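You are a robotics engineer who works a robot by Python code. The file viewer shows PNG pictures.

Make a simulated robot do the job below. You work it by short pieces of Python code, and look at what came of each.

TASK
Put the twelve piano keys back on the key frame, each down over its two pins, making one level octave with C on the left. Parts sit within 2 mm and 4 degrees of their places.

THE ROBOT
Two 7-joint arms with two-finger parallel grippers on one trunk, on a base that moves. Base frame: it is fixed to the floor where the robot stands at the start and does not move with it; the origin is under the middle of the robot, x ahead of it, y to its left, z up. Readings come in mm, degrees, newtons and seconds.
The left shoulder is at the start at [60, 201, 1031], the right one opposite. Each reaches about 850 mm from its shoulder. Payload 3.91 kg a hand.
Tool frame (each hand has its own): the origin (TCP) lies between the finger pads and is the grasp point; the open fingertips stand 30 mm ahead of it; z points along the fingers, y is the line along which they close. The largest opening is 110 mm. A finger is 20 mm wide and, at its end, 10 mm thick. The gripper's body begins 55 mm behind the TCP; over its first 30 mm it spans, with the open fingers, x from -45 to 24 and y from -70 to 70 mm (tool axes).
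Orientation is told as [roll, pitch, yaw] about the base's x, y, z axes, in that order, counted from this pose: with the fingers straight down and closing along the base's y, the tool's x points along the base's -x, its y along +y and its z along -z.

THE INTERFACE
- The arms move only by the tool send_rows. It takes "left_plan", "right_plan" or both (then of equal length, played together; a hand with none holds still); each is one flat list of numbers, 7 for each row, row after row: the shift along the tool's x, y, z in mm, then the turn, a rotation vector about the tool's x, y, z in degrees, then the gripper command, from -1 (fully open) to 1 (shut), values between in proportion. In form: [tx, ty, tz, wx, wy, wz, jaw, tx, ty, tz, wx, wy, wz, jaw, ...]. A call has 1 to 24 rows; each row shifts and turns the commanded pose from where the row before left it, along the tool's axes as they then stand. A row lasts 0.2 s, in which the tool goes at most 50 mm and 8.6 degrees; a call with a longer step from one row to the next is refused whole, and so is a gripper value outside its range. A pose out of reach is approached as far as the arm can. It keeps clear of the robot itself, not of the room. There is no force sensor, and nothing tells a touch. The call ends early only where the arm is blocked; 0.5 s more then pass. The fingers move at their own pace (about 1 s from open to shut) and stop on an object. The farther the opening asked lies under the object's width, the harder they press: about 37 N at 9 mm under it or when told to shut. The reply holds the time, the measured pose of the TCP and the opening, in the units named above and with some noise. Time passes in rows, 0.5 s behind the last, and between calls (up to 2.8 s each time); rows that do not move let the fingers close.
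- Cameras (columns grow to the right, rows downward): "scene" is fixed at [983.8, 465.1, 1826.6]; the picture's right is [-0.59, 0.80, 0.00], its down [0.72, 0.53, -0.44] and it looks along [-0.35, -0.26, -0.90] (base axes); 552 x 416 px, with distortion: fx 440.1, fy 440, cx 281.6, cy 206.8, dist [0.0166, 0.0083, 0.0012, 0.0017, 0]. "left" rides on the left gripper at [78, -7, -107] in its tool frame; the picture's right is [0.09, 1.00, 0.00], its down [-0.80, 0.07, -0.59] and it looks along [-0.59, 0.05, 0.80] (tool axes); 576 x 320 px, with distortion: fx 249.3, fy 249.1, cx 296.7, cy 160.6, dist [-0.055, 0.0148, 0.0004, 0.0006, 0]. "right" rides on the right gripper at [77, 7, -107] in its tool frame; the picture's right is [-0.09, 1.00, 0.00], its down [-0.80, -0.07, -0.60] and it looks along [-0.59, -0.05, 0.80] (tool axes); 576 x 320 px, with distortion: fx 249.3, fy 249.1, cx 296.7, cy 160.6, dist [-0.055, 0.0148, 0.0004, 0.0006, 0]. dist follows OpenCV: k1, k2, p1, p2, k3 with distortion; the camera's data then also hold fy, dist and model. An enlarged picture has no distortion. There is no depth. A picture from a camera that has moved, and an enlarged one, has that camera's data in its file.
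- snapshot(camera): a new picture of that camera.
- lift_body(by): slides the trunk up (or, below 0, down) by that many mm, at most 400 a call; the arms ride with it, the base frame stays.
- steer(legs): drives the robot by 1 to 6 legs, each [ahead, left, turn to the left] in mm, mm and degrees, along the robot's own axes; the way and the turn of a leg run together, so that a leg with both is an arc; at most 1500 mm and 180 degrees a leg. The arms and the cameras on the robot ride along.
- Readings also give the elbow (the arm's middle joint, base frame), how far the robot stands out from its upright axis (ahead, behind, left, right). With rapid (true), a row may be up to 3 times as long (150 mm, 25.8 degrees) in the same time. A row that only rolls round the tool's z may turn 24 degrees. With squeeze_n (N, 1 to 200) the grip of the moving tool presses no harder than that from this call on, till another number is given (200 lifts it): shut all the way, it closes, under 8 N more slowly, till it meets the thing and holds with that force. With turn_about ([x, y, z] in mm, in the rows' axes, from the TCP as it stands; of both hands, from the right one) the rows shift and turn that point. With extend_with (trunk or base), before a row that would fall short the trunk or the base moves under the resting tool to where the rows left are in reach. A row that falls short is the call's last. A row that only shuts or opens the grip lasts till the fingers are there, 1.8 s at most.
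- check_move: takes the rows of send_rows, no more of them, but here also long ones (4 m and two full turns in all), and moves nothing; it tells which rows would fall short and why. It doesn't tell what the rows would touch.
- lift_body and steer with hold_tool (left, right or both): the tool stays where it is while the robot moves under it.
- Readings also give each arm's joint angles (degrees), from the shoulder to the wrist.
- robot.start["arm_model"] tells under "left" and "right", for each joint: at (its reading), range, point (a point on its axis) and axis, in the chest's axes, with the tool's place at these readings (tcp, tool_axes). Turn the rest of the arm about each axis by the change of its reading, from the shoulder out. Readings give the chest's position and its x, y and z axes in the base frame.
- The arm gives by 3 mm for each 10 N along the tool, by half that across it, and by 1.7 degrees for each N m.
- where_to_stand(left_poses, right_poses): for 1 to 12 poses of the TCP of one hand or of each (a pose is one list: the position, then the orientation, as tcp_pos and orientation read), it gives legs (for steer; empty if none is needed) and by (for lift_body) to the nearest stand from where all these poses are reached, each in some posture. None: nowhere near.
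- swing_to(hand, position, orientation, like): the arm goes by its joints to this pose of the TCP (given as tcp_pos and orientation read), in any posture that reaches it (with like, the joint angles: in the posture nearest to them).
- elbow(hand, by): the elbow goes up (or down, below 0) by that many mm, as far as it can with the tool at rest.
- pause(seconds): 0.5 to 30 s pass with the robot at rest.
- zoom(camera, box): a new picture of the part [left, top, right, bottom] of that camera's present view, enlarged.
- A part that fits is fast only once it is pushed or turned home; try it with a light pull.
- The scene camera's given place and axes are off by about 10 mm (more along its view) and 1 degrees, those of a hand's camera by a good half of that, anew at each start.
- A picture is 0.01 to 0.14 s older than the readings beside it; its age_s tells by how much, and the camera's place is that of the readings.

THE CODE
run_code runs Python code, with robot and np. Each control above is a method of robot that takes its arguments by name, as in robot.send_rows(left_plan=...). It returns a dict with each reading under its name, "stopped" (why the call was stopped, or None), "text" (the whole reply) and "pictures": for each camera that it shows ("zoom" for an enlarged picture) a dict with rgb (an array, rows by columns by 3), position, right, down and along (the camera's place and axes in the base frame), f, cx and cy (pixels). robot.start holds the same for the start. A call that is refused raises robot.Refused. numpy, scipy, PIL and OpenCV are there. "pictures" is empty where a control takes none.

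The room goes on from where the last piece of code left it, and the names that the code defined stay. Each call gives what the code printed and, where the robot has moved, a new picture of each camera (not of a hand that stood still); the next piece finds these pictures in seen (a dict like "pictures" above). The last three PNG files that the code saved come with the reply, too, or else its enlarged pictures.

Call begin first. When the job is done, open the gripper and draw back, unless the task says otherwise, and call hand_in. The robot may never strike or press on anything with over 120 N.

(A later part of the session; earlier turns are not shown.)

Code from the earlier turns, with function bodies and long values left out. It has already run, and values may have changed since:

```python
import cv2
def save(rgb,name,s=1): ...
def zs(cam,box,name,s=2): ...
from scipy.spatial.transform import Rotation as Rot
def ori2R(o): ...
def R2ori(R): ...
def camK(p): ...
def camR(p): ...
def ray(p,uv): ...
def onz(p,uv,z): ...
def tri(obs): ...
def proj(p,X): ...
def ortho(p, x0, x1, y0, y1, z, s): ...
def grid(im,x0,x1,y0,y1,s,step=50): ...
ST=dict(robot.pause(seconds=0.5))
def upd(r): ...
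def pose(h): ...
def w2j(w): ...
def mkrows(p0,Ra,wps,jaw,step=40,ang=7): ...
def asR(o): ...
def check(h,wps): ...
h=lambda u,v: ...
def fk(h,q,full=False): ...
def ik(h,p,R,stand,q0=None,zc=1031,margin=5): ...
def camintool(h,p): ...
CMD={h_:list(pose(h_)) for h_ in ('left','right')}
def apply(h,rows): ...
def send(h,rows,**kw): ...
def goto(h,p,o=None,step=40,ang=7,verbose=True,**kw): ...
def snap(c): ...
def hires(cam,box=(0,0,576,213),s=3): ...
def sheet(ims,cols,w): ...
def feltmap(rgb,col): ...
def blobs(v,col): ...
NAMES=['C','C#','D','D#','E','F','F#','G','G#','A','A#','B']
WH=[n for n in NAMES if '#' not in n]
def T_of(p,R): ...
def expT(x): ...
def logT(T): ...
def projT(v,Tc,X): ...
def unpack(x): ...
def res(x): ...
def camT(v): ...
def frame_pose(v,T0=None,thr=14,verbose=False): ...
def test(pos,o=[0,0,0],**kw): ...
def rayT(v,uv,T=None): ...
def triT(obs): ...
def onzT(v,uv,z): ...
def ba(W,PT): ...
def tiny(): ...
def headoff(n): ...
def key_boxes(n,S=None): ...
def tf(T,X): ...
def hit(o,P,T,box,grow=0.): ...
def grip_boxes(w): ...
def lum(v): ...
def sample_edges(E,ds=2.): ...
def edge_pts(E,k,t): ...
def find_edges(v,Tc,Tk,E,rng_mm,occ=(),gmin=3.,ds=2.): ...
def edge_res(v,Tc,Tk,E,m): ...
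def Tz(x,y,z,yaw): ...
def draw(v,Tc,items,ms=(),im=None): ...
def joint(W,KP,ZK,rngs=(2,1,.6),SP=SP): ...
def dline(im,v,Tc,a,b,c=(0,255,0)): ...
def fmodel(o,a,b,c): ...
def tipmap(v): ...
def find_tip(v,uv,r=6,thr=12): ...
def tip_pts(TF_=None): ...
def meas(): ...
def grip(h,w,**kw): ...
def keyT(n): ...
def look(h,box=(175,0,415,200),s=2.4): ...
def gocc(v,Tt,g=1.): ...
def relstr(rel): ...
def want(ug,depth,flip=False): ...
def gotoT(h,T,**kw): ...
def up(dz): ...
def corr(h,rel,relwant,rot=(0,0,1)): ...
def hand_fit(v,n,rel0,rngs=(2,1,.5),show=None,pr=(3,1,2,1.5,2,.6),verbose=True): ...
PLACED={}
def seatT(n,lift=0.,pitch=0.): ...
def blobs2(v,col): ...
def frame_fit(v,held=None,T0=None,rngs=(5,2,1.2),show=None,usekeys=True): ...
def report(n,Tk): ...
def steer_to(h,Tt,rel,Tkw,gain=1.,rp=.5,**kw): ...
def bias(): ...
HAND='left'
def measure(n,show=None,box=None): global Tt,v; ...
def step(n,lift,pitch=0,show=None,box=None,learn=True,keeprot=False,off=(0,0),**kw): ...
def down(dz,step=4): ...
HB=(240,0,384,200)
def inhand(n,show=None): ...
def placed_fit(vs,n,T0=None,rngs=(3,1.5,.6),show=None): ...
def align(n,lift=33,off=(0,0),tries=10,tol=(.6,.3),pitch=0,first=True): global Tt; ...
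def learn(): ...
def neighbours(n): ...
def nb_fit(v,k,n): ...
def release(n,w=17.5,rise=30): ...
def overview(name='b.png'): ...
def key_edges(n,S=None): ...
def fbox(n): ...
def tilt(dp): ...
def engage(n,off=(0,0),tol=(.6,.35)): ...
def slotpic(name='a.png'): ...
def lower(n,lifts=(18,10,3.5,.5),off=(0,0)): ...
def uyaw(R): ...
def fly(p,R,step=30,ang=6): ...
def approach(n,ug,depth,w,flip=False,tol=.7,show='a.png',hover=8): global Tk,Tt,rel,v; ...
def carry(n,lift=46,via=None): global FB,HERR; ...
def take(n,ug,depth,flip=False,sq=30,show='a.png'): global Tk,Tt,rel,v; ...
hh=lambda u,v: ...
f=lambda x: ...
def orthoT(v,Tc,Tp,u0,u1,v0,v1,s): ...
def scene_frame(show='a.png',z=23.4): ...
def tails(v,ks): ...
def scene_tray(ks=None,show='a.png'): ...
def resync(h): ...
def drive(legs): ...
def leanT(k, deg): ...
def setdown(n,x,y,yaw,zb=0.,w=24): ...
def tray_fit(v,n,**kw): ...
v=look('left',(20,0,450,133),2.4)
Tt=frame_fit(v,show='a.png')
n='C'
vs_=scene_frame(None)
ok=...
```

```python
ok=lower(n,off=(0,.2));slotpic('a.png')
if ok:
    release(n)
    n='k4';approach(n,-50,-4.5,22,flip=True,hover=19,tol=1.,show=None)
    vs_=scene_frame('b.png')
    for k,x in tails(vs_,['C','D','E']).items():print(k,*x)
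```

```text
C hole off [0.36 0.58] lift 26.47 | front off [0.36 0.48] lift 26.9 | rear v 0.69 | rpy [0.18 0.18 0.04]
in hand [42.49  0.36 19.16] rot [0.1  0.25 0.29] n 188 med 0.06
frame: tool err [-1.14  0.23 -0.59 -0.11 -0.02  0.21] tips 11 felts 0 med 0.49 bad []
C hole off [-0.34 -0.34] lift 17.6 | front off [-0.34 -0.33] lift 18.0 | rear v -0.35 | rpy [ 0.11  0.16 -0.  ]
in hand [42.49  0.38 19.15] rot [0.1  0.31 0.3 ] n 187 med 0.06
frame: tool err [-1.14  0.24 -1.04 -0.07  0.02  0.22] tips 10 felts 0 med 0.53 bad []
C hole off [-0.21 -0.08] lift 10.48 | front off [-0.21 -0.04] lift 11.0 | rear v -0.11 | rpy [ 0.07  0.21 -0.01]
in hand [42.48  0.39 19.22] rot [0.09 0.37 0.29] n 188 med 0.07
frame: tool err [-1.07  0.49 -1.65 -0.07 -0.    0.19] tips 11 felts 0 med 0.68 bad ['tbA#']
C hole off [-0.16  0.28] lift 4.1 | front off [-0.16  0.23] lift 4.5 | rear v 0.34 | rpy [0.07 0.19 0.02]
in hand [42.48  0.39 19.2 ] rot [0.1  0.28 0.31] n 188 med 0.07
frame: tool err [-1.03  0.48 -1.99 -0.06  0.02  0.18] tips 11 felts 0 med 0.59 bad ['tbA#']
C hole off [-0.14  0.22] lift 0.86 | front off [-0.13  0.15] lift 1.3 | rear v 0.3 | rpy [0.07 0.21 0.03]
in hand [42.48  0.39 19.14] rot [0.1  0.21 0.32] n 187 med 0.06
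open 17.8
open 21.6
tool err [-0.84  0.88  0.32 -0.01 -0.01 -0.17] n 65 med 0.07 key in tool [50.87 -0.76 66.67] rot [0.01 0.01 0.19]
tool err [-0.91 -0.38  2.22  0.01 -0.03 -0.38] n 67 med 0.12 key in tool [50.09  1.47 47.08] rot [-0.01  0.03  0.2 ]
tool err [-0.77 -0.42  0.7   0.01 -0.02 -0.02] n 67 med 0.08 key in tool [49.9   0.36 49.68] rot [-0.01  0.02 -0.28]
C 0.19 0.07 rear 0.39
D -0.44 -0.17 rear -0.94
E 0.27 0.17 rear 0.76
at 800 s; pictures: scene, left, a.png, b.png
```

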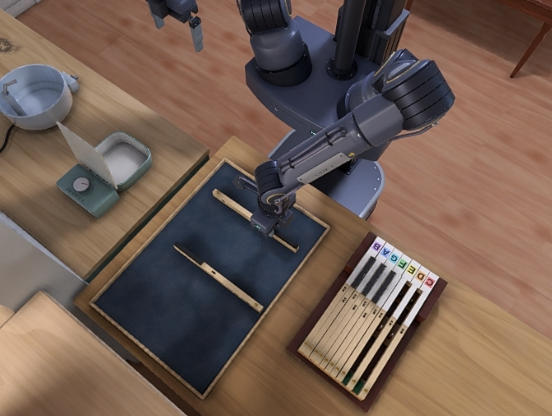

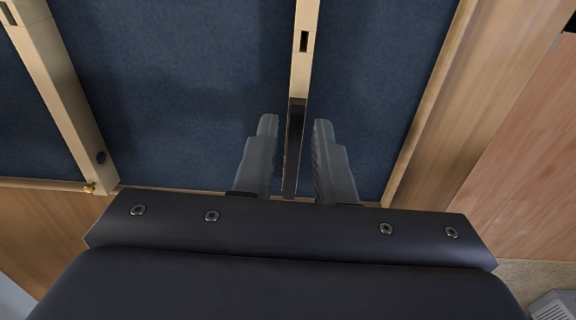

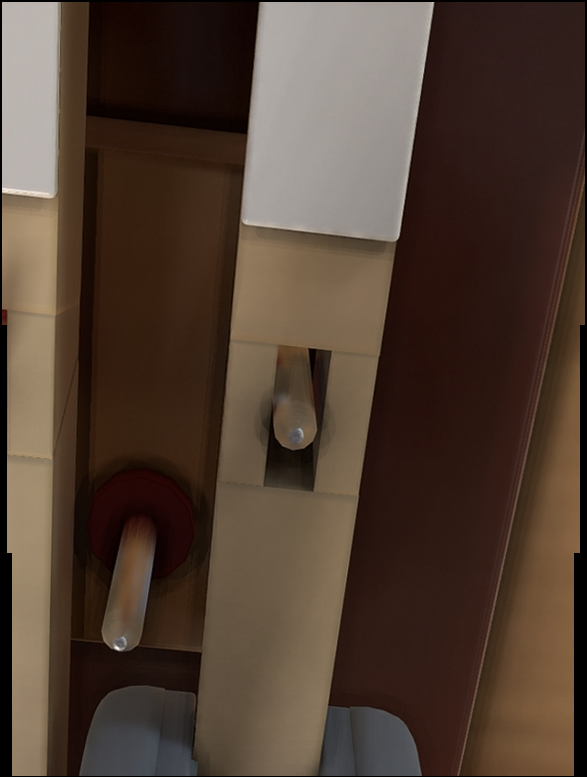

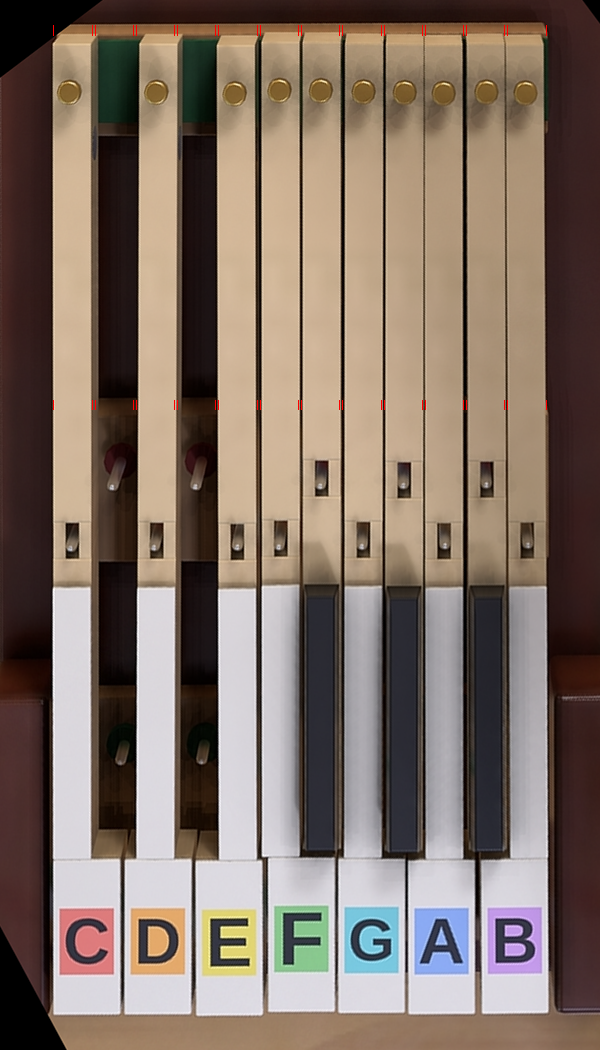

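```python
n='k4';v=look(HAND);Tt,Tk,rel=tray_fit(v,n)
ok=take(n,-50,-4.5,flip=True,show=None)
if ok:
    n='D#';carry(n);print(ST['left_joint angles']);r2=inhand(n)
    ok=engage(n,off=(0,0));slotpic('c.png');vs_=scene_frame('a.png',23.4+26)
```

```text
tool err [-0.75 -0.38  0.69  0.   -0.02 -0.02] n 67 med 0.07 key in tool [49.89  0.31 49.7 ] rot [-0.    0.02 -0.28]
tool err [-0.98 -0.76  1.39  0.01 -0.02 -0.02] n 68 med 0.11 key in tool [50.11  0.7  33.8 ] rot [-0.01  0.02 -0.29]
grip 9.9
in hand [50.42  0.08 32.25] rot [0.11 0.34 0.22] n 133 med 0.11
frame: tool err [ 2.71  0.54 -0.78  0.03  0.    0.38] tips 11 felts 0 med 0.6 bad []
D# hole off [ 2.72 -0.84] lift 46.76 | front off [ 2.72 -0.18] lift 46.8 | rear v -1.84 | rpy [ 0.03 -0.   -0.38]
[26.9, 31.3, -0.3, 78.3, -20.2, 63.0, 160.2]
in hand [50.37  0.15 32.44] rot [0.11 0.21 0.35] n 122 med 0.19
D# hole off [ 2.72 -0.84] lift 46.76 | front off [ 2.72 -0.18] lift 46.8 | rear v -1.84 | rpy [ 0.03 -0.   -0.38]
frame: tool err [ 1.63 -0.11 -0.51 -0.02  0.04  0.15] tips 11 felts 0 med 0.68 bad []
D# hole off [-1.04  0.81] lift 32.77 | front off [-1.04  0.47] lift 32.7 | rear v 1.33 | rpy [-0.02 -0.04  0.2 ]
frame: tool err [ 2.48 -0.1  -0.28 -0.03  0.03  0.15] tips 11 felts 0 med 0.61 bad []
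D# hole off [0.4  0.34] lift 32.66 | front off [ 0.4  -0.02] lift 32.6 | rear v 0.87 | rpy [-0.03 -0.03  0.2 ]
frame: tool err [ 2.2  -0.38 -0.15 -0.02  0.02  0.31] tips 11 felts 0 med 0.76 bad []
D# hole off [0.11 0.47] lift 26.17 | front off [0.11 0.41] lift 26.1 | rear v 0.56 | rpy [-0.02 -0.02  0.04]
frame: tool err [ 2.25 -0.75 -0.28 -0.06  0.01  0.3 ] tips 11 felts 0 med 0.53 bad []
D# hole off [0.08 0.48] lift 26.29 | front off [0.08 0.39] lift 26.3 | rear v 0.62 | rpy [-0.06 -0.01  0.05]
frame: tool err [ 2.3  -1.08 -0.23 -0.04  0.02  0.3 ] tips 11 felts 0 med 0.56 bad []
D# hole off [0.08 0.5 ] lift 26.25 | front off [0.08 0.4 ] lift 26.2 | rear v 0.63 | rpy [-0.04 -0.02  0.05]
frame: tool err [ 2.3  -1.2  -0.2  -0.01  0.02  0.15] tips 11 felts 0 med 0.63 bad []
D# hole off [0.02 0.42] lift 26.21 | front off [0.02 0.07] lift 26.2 | rear v 0.94 | rpy [-0.02 -0.02  0.2 ]
at 820 s; pictures: scene, left, b.png, c.png, a.png
```

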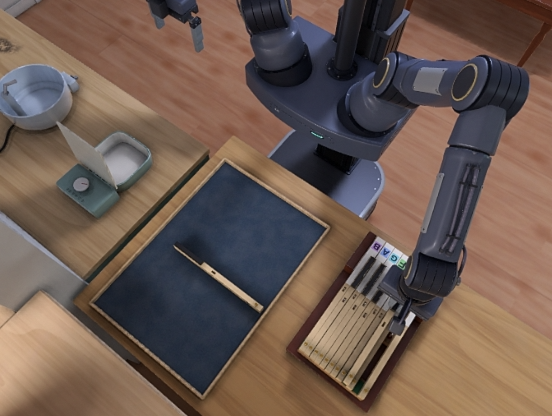

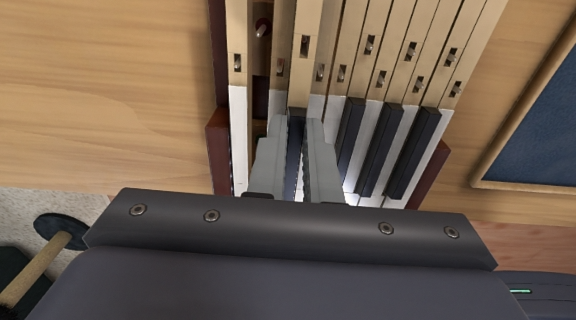

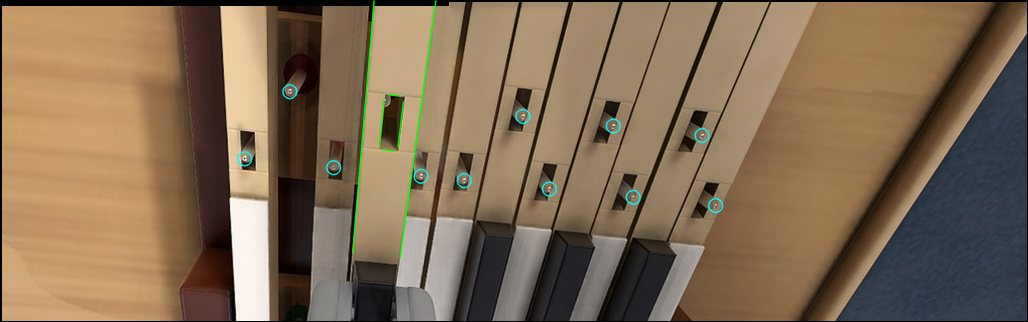

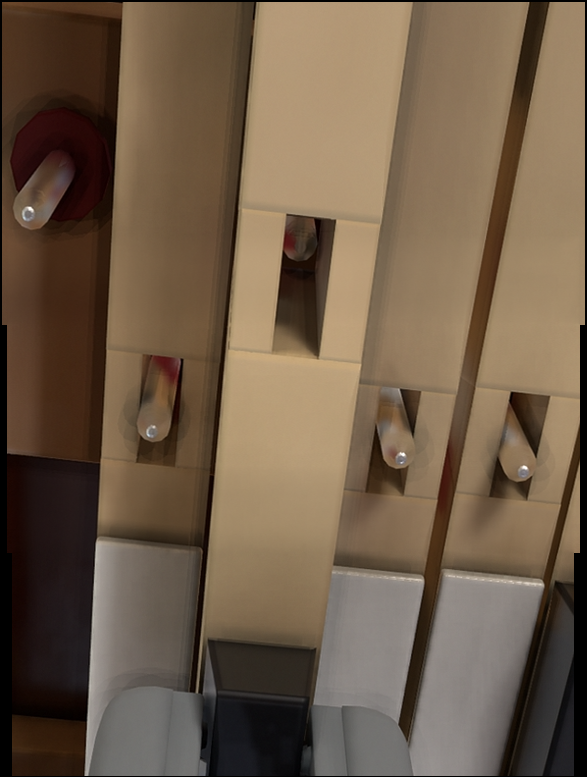

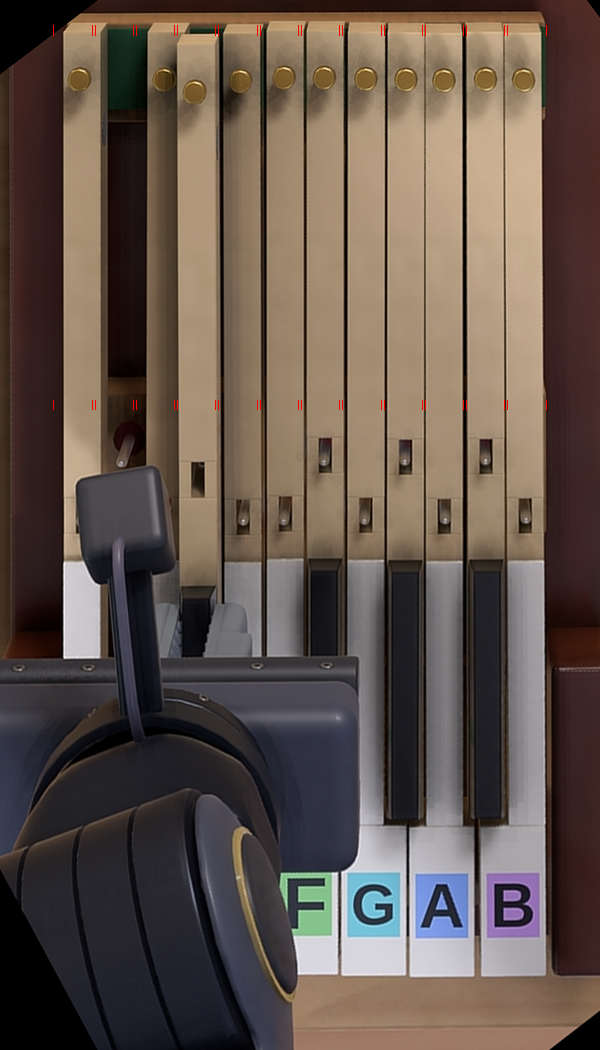

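```python
goto(HAND,CMD[HAND][0]+[0,.5,0],verbose=False)
tilt(-1.5);o=measure(n);tilt(-1.0);o=measure(n);r0=inhand(n)
for L_ in (22,19,16,13):
    goto(HAND,CMD[HAND][0]+[-.4*np.clip(o[0][0],-1,1),0,L_-o[1]],verbose=False,step=1.5);o=measure(n);r2=inhand(n)
    if o[1]>L_+2.2 or abs(logT(np.linalg.inv(r0)@r2)[4])>1: print('caught?');break
slotpic('c.png');vs_=scene_frame('a.png',23.4+16)
```

```text
frame: tool err [ 2.65 -0.62 -0.65  0.02  0.03  0.21] tips 11 felts 0 med 0.6 bad []
D# hole off [0.37 0.33] lift 26.74 | front off [0.4  0.09] lift 24.1 | rear v 0.69 | rpy [ 0.02 -1.53  0.14]
frame: tool err [ 2.29 -0.79 -0.26  0.11  0.03  0.25] tips 11 felts 0 med 0.87 bad []
D# hole off [0.   0.53] lift 26.38 | front off [0.1  0.36] lift 22.0 | rear v 0.78 | rpy [ 0.1  -2.53  0.1 ]
in hand [50.32  0.26 32.78] rot [ 0.11 -0.01  0.43] n 126 med 0.13
frame: tool err [ 2.47 -1.19 -1.71  0.06  0.02  0.36] tips 11 felts 0 med 1.02 bad []
D# hole off [0.13 0.81] lift 23.45 | front off [0.22 0.82] lift 19.0 | rear v 0.78 | rpy [ 0.06 -2.52 -0.01]
in hand [50.12  0.51 33.87] rot [ 0.11 -0.23  0.57] n 128 med 0.09
frame: tool err [ 2.   -1.11 -0.42  0.11  0.02  0.17] tips 11 felts 0 med 0.9 bad []
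D# hole off [-0.36  0.94] lift 17.68 | front off [-0.26  0.62] lift 13.3 | rear v 1.42 | rpy [ 0.1  -2.51  0.18]
in hand [49.98  0.61 34.69] rot [ 0.11 -0.33  0.59] n 133 med 0.07
frame: tool err [ 1.88 -1.09 -0.14  0.06  0.    0.18] tips 11 felts 0 med 0.82 bad []
D# hole off [-0.33  0.85] lift 15.71 | front off [-0.23  0.55] lift 11.3 | rear v 1.29 | rpy [ 0.05 -2.5   0.17]
in hand [49.96  0.58 34.79] rot [ 0.11 -0.58  0.55] n 133 med 0.07
frame: tool err [ 1.91 -0.84 -0.85  0.08 -0.01  0.26] tips 11 felts 0 med 0.87 bad []
D# hole off [-0.21  0.55] lift 13.69 | front off [-0.11  0.4 ] lift 9.3 | rear v 0.78 | rpy [ 0.08 -2.49  0.09]
in hand [49.97  0.55 34.74] rot [ 0.11 -0.36  0.51] n 133 med 0.08
at 831 s; pictures: scene, left, c.png, a.png
```

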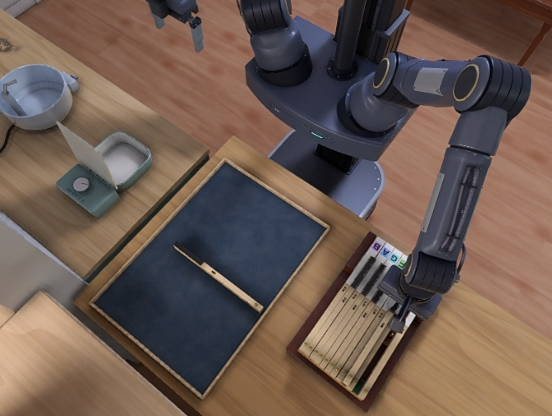

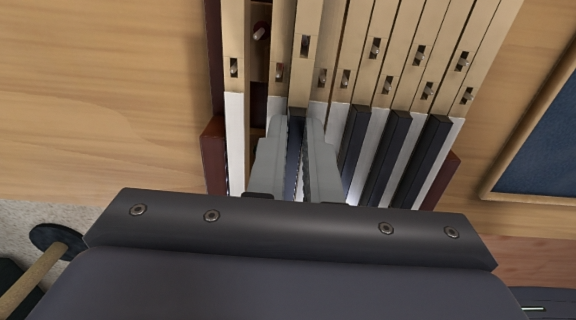

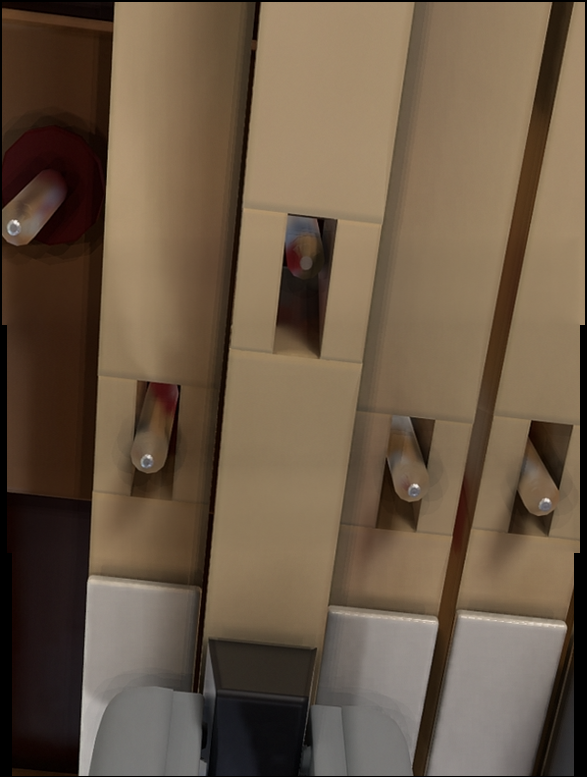

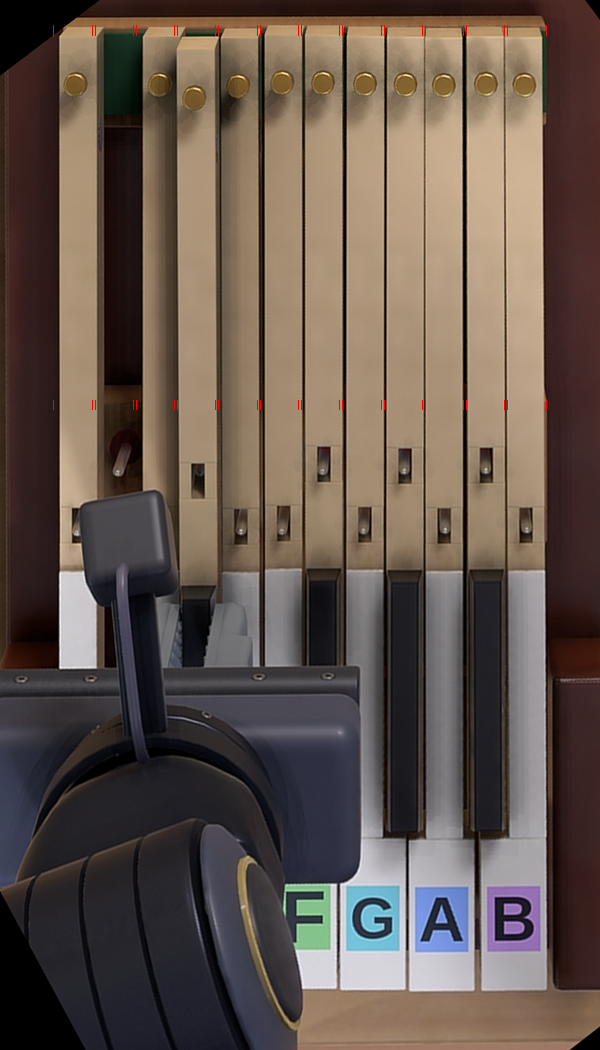

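```python
rel=T_of([50.15,.3,33.8],Rot.from_rotvec([.11,0,.35],degrees=True).as_matrix()@np.diag([1.,-1,-1]))
o=report(n,Tt@rel)
goto(HAND,CMD[HAND][0]+[0,-.4,0],verbose=False);tilt(1.2);tilt(1.3);o=measure(n)
ok=lower(n,lifts=(8,3.5,.8),off=(0,.1));slotpic('c.png')
```

```text
D# hole off [-0.55  0.34] lift 12.13 | front off [-0.48  0.42] lift 8.4 | rear v 0.21 | rpy [ 0.09 -2.15 -0.05]
frame: tool err [ 1.71 -1.07 -0.6  -0.01  0.    0.19] tips 11 felts 0 med 0.51 bad []
D# hole off [-0.7   0.13] lift 11.81 | front off [-0.7   0.09] lift 12.4 | rear v 0.19 | rpy [-0.01  0.34  0.02]
D# hole off [-0.7   0.13] lift 11.81 | front off [-0.7   0.09] lift 12.4 | rear v 0.19 | rpy [-0.01  0.34  0.02]
in hand [49.94  0.52 34.87] rot [ 0.11 -0.63  0.48] n 132 med 0.08
frame: tool err [ 1.51 -0.87 -0.21 -0.03  0.01  0.24] tips 11 felts 0 med 0.8 bad []
D# hole off [-0.53 -0.14] lift 7.63 | front off [-0.53 -0.1 ] lift 8.2 | rear v -0.19 | rpy [-0.03  0.32 -0.02]
in hand [49.92  0.52 34.95] rot [ 0.11 -0.62  0.47] n 133 med 0.08
frame: tool err [ 1.43 -1.4   0.43 -0.05  0.02  0.19] tips 12 felts 0 med 1.13 bad []
D# hole off [-0.36  0.53] lift 2.86 | front off [-0.36  0.49] lift 3.4 | rear v 0.6 | rpy [-0.05  0.32  0.03]
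in hand [49.91  0.53 35.01] rot [ 0.11 -0.59  0.47] n 133 med 0.1
frame: tool err [ 1.32 -1.39  0.09 -0.    0.04  0.1 ] tips 12 felts 0 med 1.04 bad ['tbC']
D# hole off [-0.26  0.42] lift 1.16 | front off [-0.25  0.23] lift 1.7 | rear v 0.72 | rpy [-0.    0.29  0.11]
in hand [49.92  0.5  34.84] rot [ 0.11 -0.49  0.45] n 132 med 0.1
at 839 s; pictures: scene, left, c.png
```

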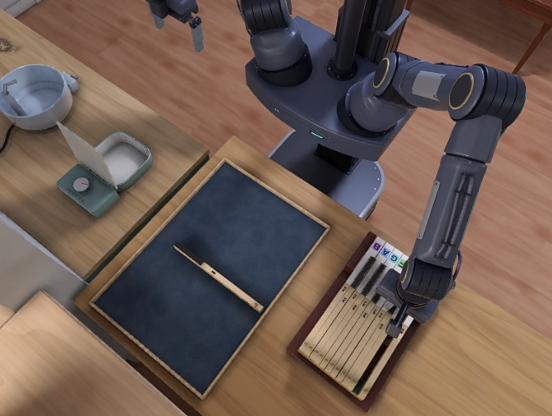

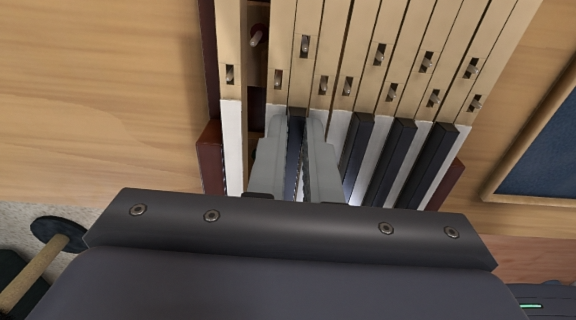

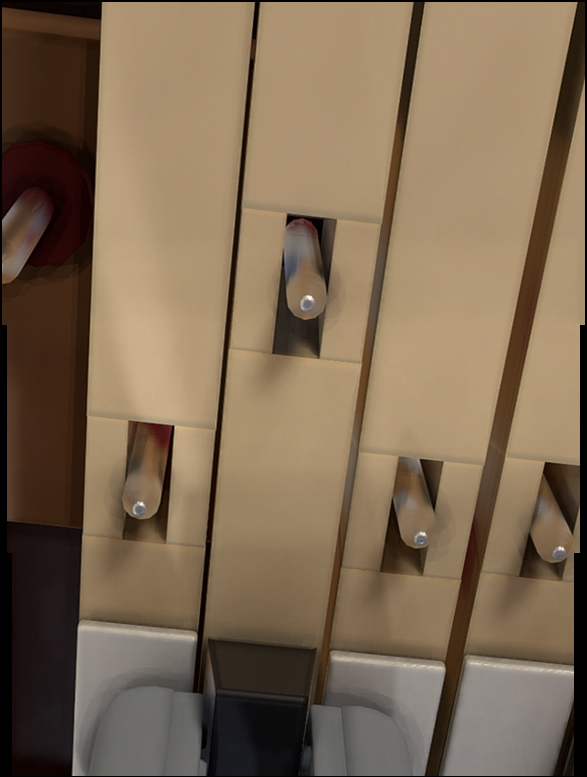

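```python
release(n,w=16)
n='k5';approach(n,-50,-4.5,22,flip=True,hover=19,tol=1.,show='c.png');print(ST['left_joint angles'])
vs_=scene_frame('b.png')
for k,x in tails(vs_,['C','D','D#','E']).items():print(k,*x)
```

```text
open 15.8
open 22.0
tool err [-1.09 -0.72  1.23  0.01 -0.02  0.09] n 65 med 0.07 key in tool [51.12  0.66 65.76] rot [-0.01  0.02 -0.11]
tool err [-1.65 -0.38  0.37  0.   -0.01  0.18] n 67 med 0.08 key in tool [50.58 -0.42 49.85] rot [-0.    0.01 -0.1 ]
[-3.6, 77.2, 39.8, 41.7, -59.0, 81.6, -55.9]
C 0.2 0.07 rear 0.4
D -0.29 0.2 rear 0.29
D# 0.23 0.21 rear 0.76
E 0.23 0.18 rear 0.77
at 855 s; pictures: scene, left, c.png, b.png
```

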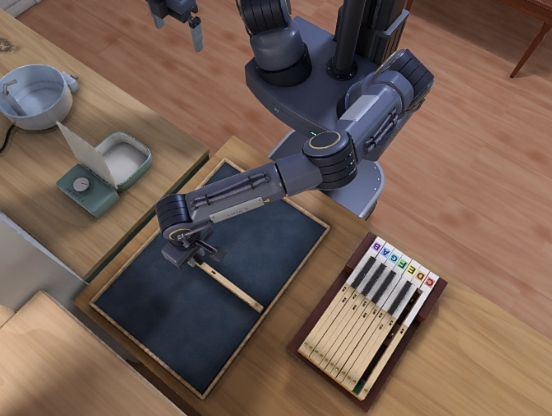

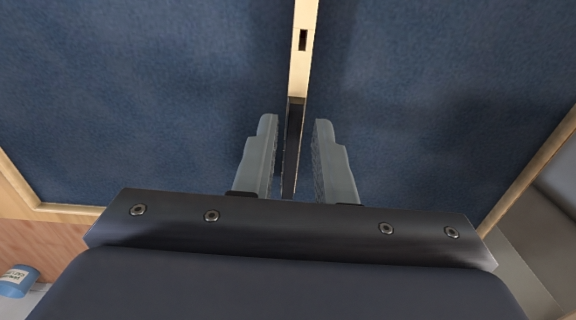

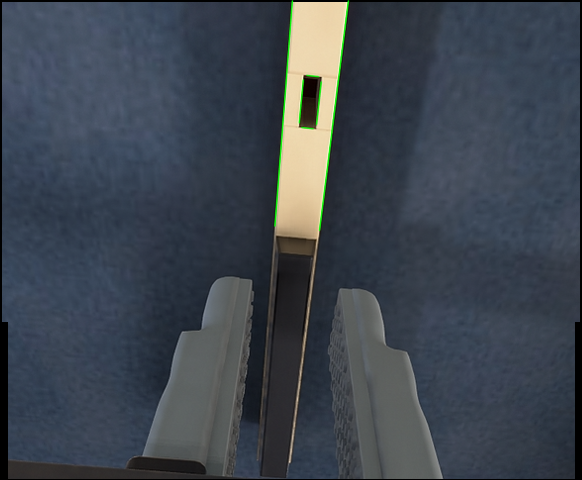

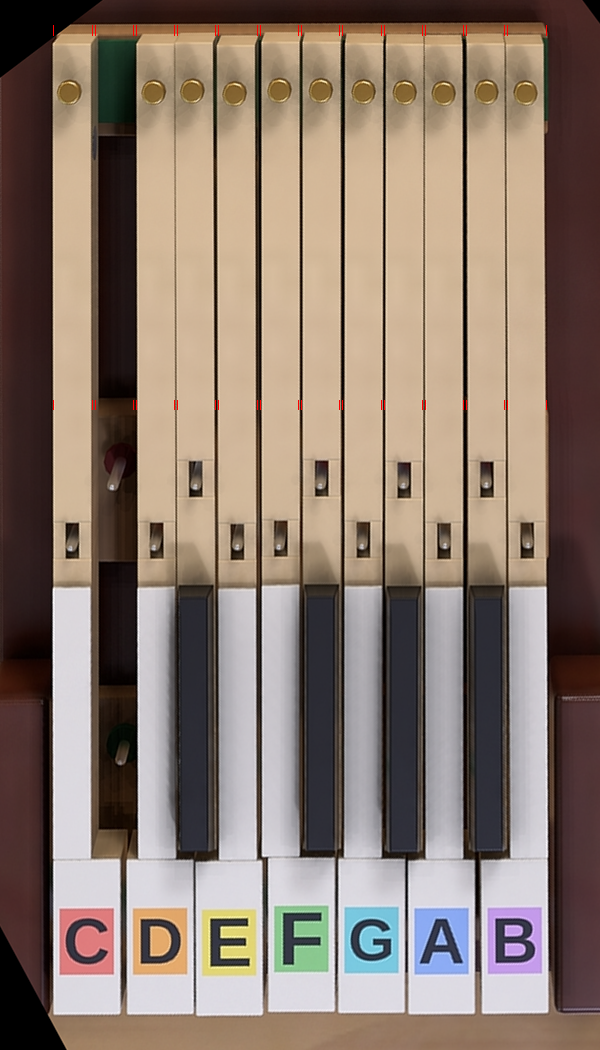

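```python
ok=take(n,-50,-4.5,flip=True,show=None)
if ok:
    rel[2,3]=34.0;rel[1,3]=.3;rel[:3,:3]=Rot.from_rotvec([.11,0,.33],degrees=True).as_matrix()@np.diag([1.,-1,-1])
    rel=hand_fit(look(HAND,HB,4),n,rel,pr=(3,1,.05,.05,.05,.1),rngs=(1.5,.8,.5))
    n='C#';carry(n,via=(720,260,30));print(ST['left_joint angles']);r2=inhand(n)
    ok=engage(n,off=(0,.1));slotpic('c.png')
```

```text
tool err [-1.87 -0.17  0.77  0.   -0.01  0.19] n 67 med 0.08 key in tool [50.8  -0.65 34.09] rot [-0.    0.01 -0.1 ]
grip 9.8
in hand [51.14  0.48 34.32] rot [ 0.1  -0.39  0.33] n 131 med 0.06
in hand [51.2   0.47 34.  ] rot [ 0.11 -0.    0.33] n 131 med 0.06
frame: tool err [ 1.77 -0.08 -0.13 -0.03  0.02  0.46] tips 11 felts 0 med 0.46 bad []
C# hole off [ 1.79 -0.35] lift 46.16 | front off [1.79 0.46] lift 46.1 | rear v -1.56 | rpy [-0.03 -0.03 -0.46]
[29.1, 32.2, -1.7, 74.8, -18.1, 63.6, 155.4]
in hand [51.07  0.54 34.7 ] rot [ 0.11 -1.    0.42] n 112 med 0.14
C# hole off [ 1.79 -0.35] lift 46.16 | front off [1.79 0.46] lift 46.1 | rear v -1.56 | rpy [-0.03 -0.03 -0.46]
frame: tool err [ 1.66 -0.49  0.36 -0.06  0.03  0.33] tips 11 felts 0 med 0.73 bad []
C# hole off [-0.11  0.6 ] lift 32.51 | front off [-0.11  0.45] lift 32.5 | rear v 0.82 | rpy [-0.06 -0.03  0.08]
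frame: tool err [ 1.59 -0.77  0.62 -0.06  0.02  0.32] tips 11 felts 0 med 0.6 bad []
C# hole off [-0.12  0.6 ] lift 32.53 | front off [-0.12  0.43] lift 32.5 | rear v 0.84 | rpy [-0.06 -0.02  0.09]
frame: tool err [ 1.55 -1.    0.84 -0.06  0.02  0.33] tips 11 felts 0 med 0.57 bad []
C# hole off [-0.11  0.6 ] lift 32.52 | front off [-0.11  0.45] lift 32.5 | rear v 0.82 | rpy [-0.06 -0.02  0.09]
frame: tool err [ 2.24  0.09  0.28 -0.1   0.02  0.35] tips 11 felts 0 med 0.7 bad []
C# hole off [ 0.64 -0.74] lift 33.28 | front off [ 0.64 -0.86] lift 33.2 | rear v -0.56 | rpy [-0.1  -0.02  0.07]
frame: tool err [ 2.53  0.36 -0.   -0.03  0.01  0.34] tips 11 felts 0 med 0.5 bad []
C# hole off [ 0.69 -0.63] lift 33.45 | front off [ 0.69 -0.77] lift 33.4 | rear v -0.43 | rpy [-0.03 -0.01  0.08]
frame: tool err [ 2.26 -0.49  0.94 -0.05 -0.01  0.29] tips 11 felts 0 med 0.76 bad ['tbC']
C# hole off [0.16 0.49] lift 32.34 | front off [0.16 0.28] lift 32.3 | rear v 0.82 | rpy [-0.05  0.01  0.12]
frame: tool err [ 2.49 -0.43  0.27 -0.04  0.01  0.36] tips 11 felts 0 med 0.88 bad []
C# hole off [0.34 0.24] lift 33.27 | front off [0.34 0.14] lift 33.3 | rear v 0.38 | rpy [-0.04 -0.01  0.05]
frame: tool err [ 2.73 -0.05  0.09 -0.08  0.01  0.33] tips 11 felts 0 med 0.82 bad []
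C# hole off [ 0.59 -0.15] lift 26.48 | front off [ 0.59 -0.29] lift 26.5 | rear v 0.06 | rpy [-0.08 -0.01  0.08]
at 885 s; pictures: scene, left, b.png, c.png
```

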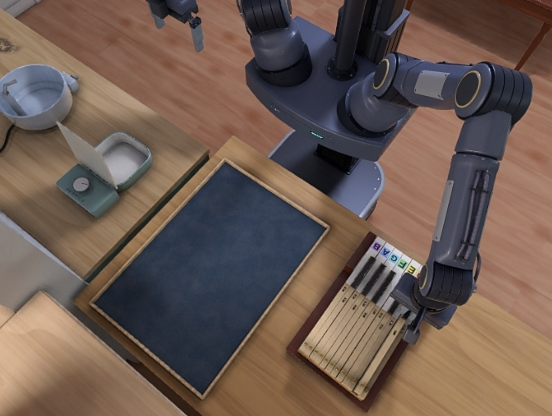

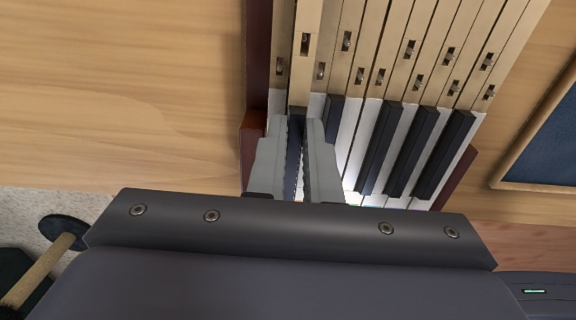

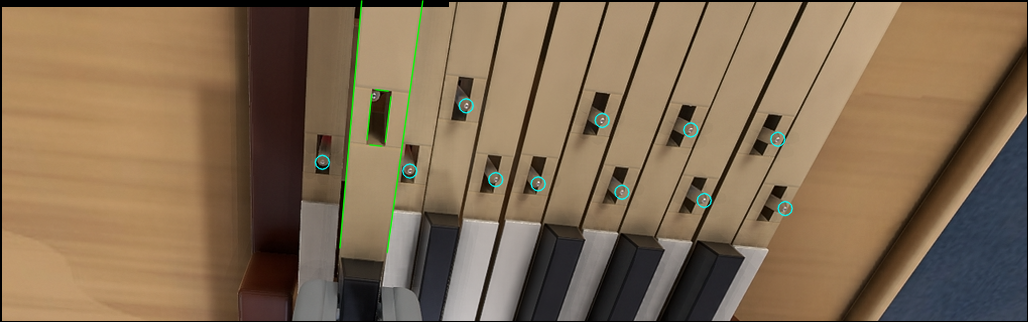

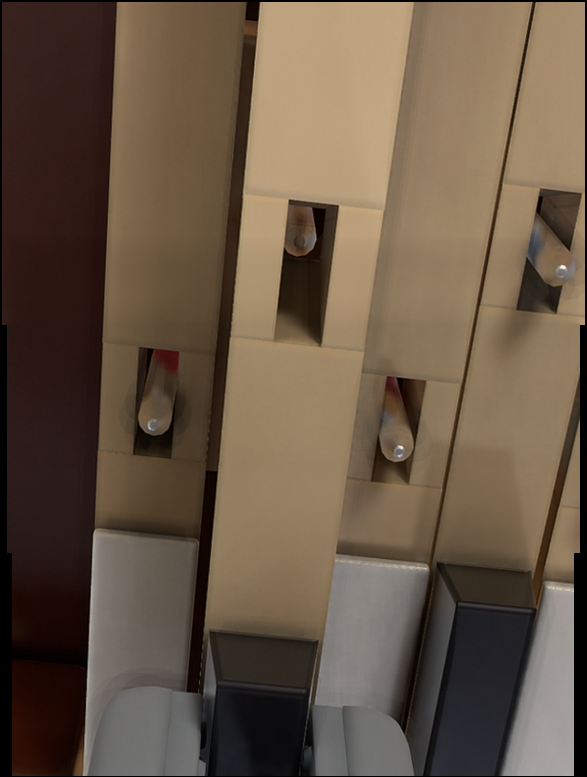

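```python
tilt(-1.5);o=measure(n)
ok=lower(n,lifts=(20,14),off=(0,.1))
if ok:
    tilt(1.5);o=measure(n)
    ok=lower(n,lifts=(8,3.5,.6),off=(0,.1))
slotpic('c.png')
```

```text
frame: tool err [ 2.44 -0.39  0.15 -0.07  0.    0.26] tips 11 felts 0 med 0.63 bad ['tbC']
C# hole off [0.29 0.27] lift 26.48 | front off [ 0.32 -0.01] lift 23.8 | rear v 0.69 | rpy [-0.07 -1.51  0.16]
C# hole off [0.29 0.27] lift 26.48 | front off [ 0.32 -0.01] lift 23.8 | rear v 0.69 | rpy [-0.07 -1.51  0.16]
in hand [51.1   0.53 34.61] rot [ 0.11 -0.56  0.42] n 125 med 0.08
frame: tool err [ 2.8  -0.09  0.33 -0.09  0.01  0.35] tips 11 felts 0 med 1.07 bad []
C# hole off [ 0.52 -0.23] lift 19.84 | front off [ 0.55 -0.34] lift 17.2 | rear v -0.06 | rpy [-0.09 -1.51  0.06]
in hand [51.11  0.52 34.57] rot [ 0.12 -0.48  0.41] n 128 med 0.08
frame: tool err [ 2.72 -0.28  0.51 -0.1  -0.03  0.34] tips 11 felts 0 med 1.16 bad []
C# hole off [0.14 0.13] lift 13.77 | front off [0.18 0.01] lift 11.2 | rear v 0.32 | rpy [-0.1  -1.47  0.07]
in hand [51.13  0.52 34.44] rot [ 0.11 -0.46  0.4 ] n 131 med 0.07
frame: tool err [ 2.81 -0.49  0.64 -0.01  0.02  0.42] tips 11 felts 0 med 0.55 bad []
C# hole off [0.27 0.36] lift 13.61 | front off [0.27 0.36] lift 13.6 | rear v 0.35 | rpy [-0.01 -0.02 -0.  ]
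C# hole off [0.27 0.36] lift 13.61 | front off [0.27 0.36] lift 13.6 | rear v 0.35 | rpy [-0.01 -0.02 -0.  ]
in hand [51.12  0.54 34.46] rot [ 0.11 -0.45  0.42] n 131 med 0.07
frame: tool err [ 2.16 -0.7   0.98 -0.02 -0.    0.48] tips 11 felts 0 med 0.83 bad []
C# hole off [-0.54  0.36] lift 7.64 | front off [-0.54  0.47] lift 7.6 | rear v 0.19 | rpy [-0.02  0.   -0.07]
in hand [51.11  0.57 34.53] rot [ 0.11 -0.57  0.46] n 131 med 0.08
frame: tool err [ 2.06 -0.39  1.01  0.05  0.01  0.31] tips 12 felts 0 med 0.98 bad []
C# hole off [-0.35  0.15] lift 3.49 | front off [-0.35 -0.03] lift 3.5 | rear v 0.42 | rpy [ 0.05 -0.01  0.1 ]
in hand [51.11  0.56 34.54] rot [ 0.11 -0.57  0.45] n 131 med 0.08
frame: tool err [ 1.95 -0.14  0.6   0.02  0.03  0.3 ] tips 12 felts 0 med 0.72 bad ['tbA#']
C# hole off [-0.27 -0.14] lift 1.02 | front off [-0.27 -0.35] lift 1.0 | rear v 0.17 | rpy [ 0.02 -0.03  0.12]
in hand [51.11  0.56 34.54] rot [ 0.11 -0.55  0.44] n 131 med 0.08
at 897 s; pictures: scene, left, c.png
```

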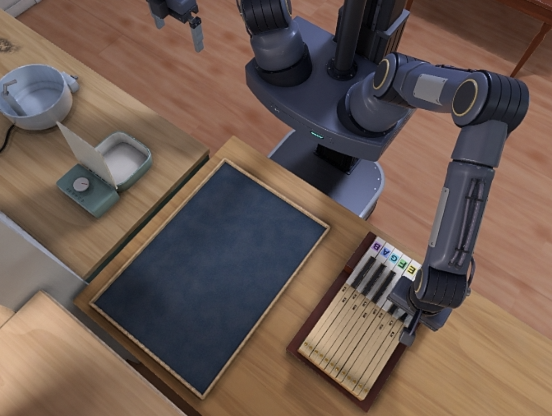

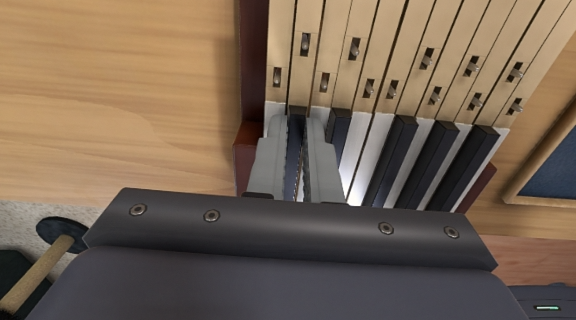

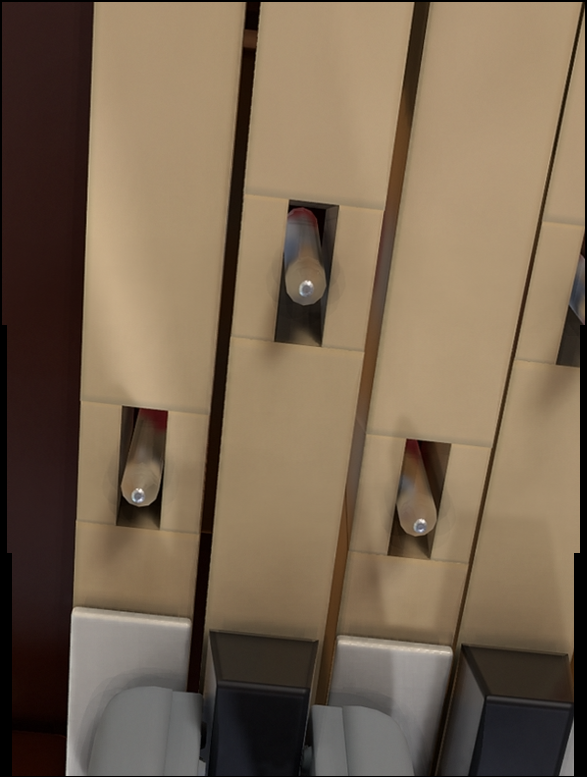

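```python
release(n,w=16)
fly([600,510,980],ori2R([0,0,0]));grip('left',110)
print(check('left',[([510,515,960],[0,-48,0]),([510,515,895],[0,-48,0])]))
goto('left',[510,515,960],[0,-48,0]);goto('left',[510,515,897],[0,-48,0],step=15)
v=look('left',(90,0,500,190),3);save(v['rgb'][::-1,::-1],'a.png')
```

```text
open 16.1
every row is in reach
left at [512.  514.2 959.8] [0.1, -47.8, -0.5] err [ 2.  -0.8 -0.2] [ 0.07  0.2  -0.43] w 110.0
left at [510.5 515.  894.8] [-0.1, -47.8, -0.3] err [ 0.5  0.  -2.2] [-0.07  0.2  -0.37] w 110.0
at 914 s; pictures: scene, left, a.png
```

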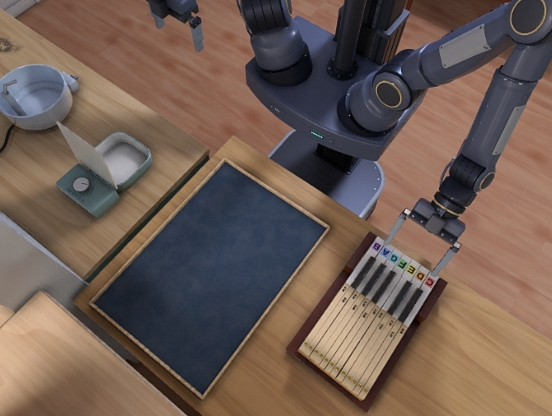

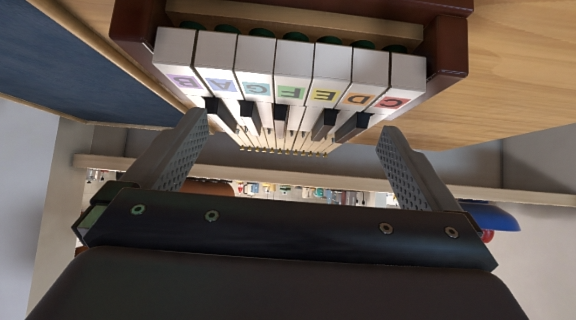

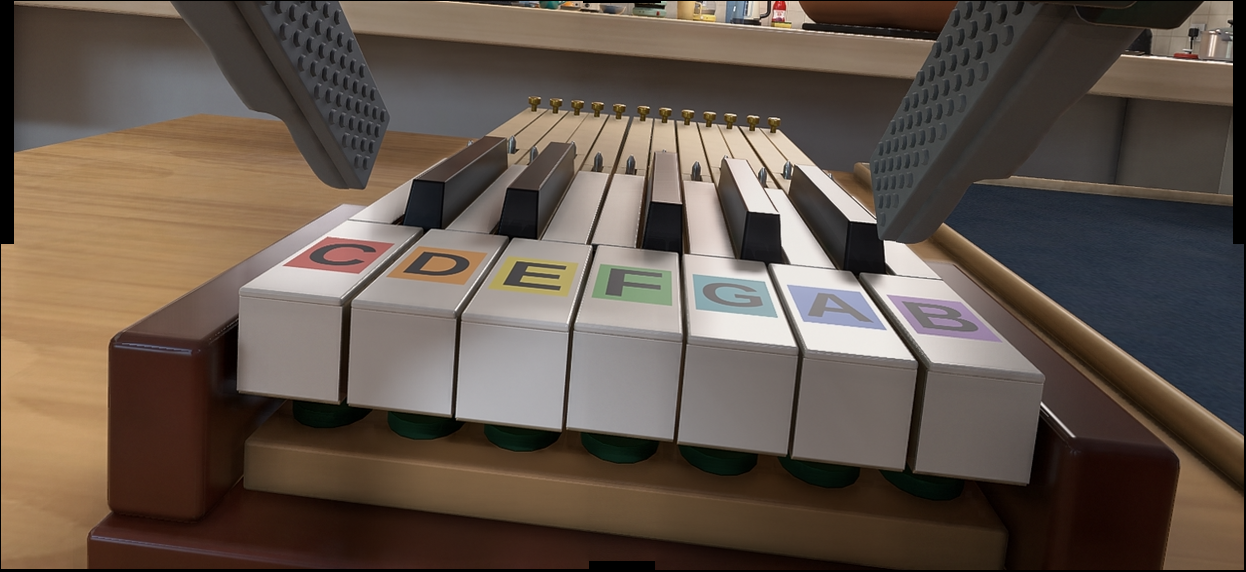

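```python
goto('left',[500,500,980],[0,-48,0],step=20,verbose=False);goto('left',[440,400,1090],[0,0,0])
upd(robot.pause(seconds=3))
vs_=scene_frame('a.png')
for k,x in tails(vs_,NAMES).items():
    L_=157 if k in WH else 123
    print(k,'side',x[0],'yaw',x[1],'rear',x[3],'front',round(x[0]-np.radians(x[1])*L_,2))
a=robot.start['pictures']['scene']['rgb'];b=snap('scene')['rgb']
d=np.abs(cv2.GaussianBlur(a,(0,0),1).astype(int)-cv2.GaussianBlur(b,(0,0),1).astype(int)).max(2)
save(np.hstack([b,np.repeat(np.clip(d*4,0,255)[...,None],3,2).astype(np.uint8)]),'b.png',1.3)
print(ST['left_gripper_width'],ST['right_gripper_width'])
```

```text
left at [ 441.5  399.1 1090.9] [0.2, 0.3, -0.2] err [ 1.5 -0.9  0.9] [ 0.2  0.3 -0.2] w 110.0
C side 0.21 yaw 0.06 rear 0.39 front 0.05
C# side -0.17 yaw 0.22 rear 0.39 front -0.64
D side -0.2 yaw 0.25 rear 0.53 front -0.89
D# side 0.25 yaw 0.37 rear 1.19 front -0.54
E side 0.14 yaw 0.39 rear 1.26 front -0.93
F side -0.48 yaw 0.05 rear -0.34 front -0.62
F# side -0.42 yaw 0.02 rear -0.37 front -0.46
G side -0.52 yaw -0.05 rear -0.67 front -0.38
G# side -0.3 yaw -0.0 rear -0.3 front -0.3
A side 0.01 yaw -0.0 rear 0.01 front 0.01
A# side -0.25 yaw 0.24 rear 0.35 front -0.77
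B side -0.14 yaw 0.28 rear 0.66 front -0.91
110.0 109.5
at 921 s; pictures: scene, left, a.png, b.png
```

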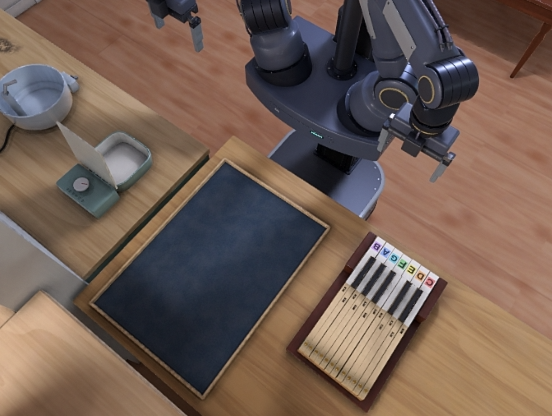

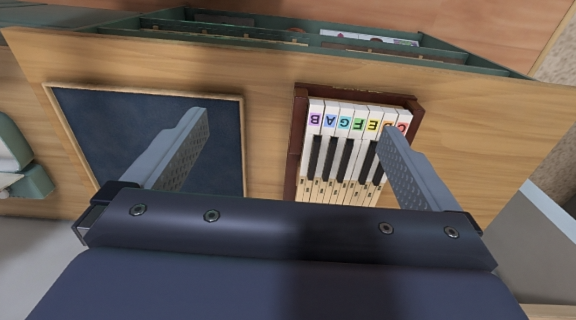

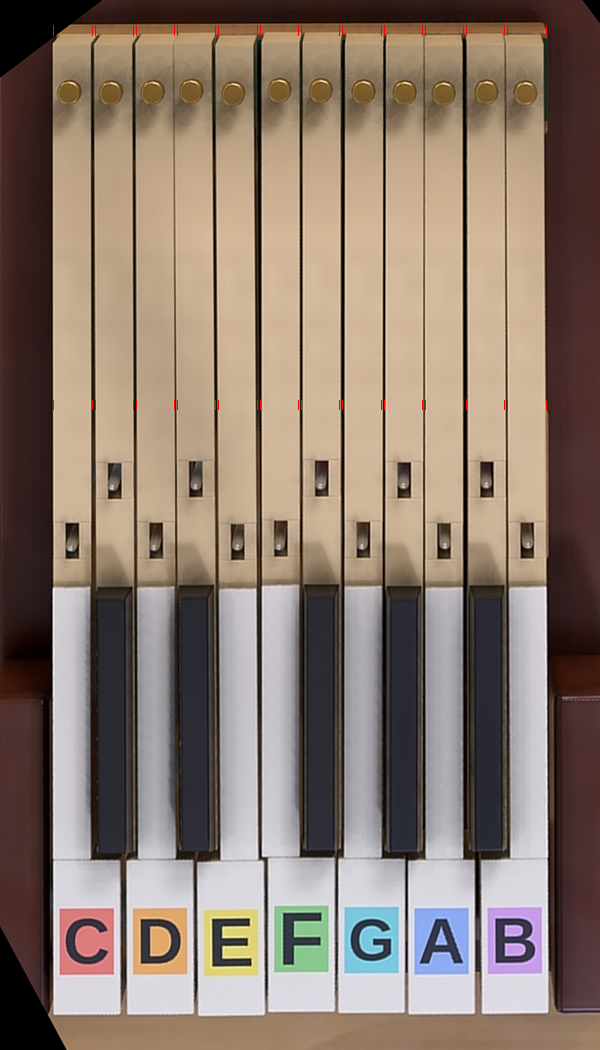

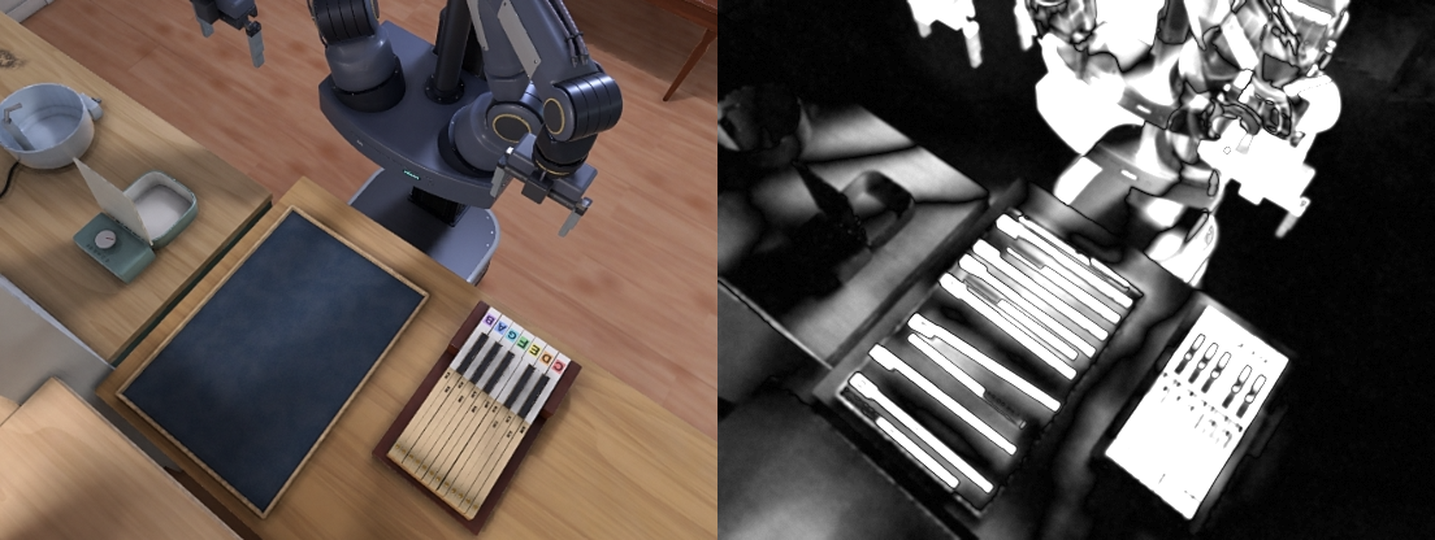

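Request:
hand_in()

```text
Handed in.
```

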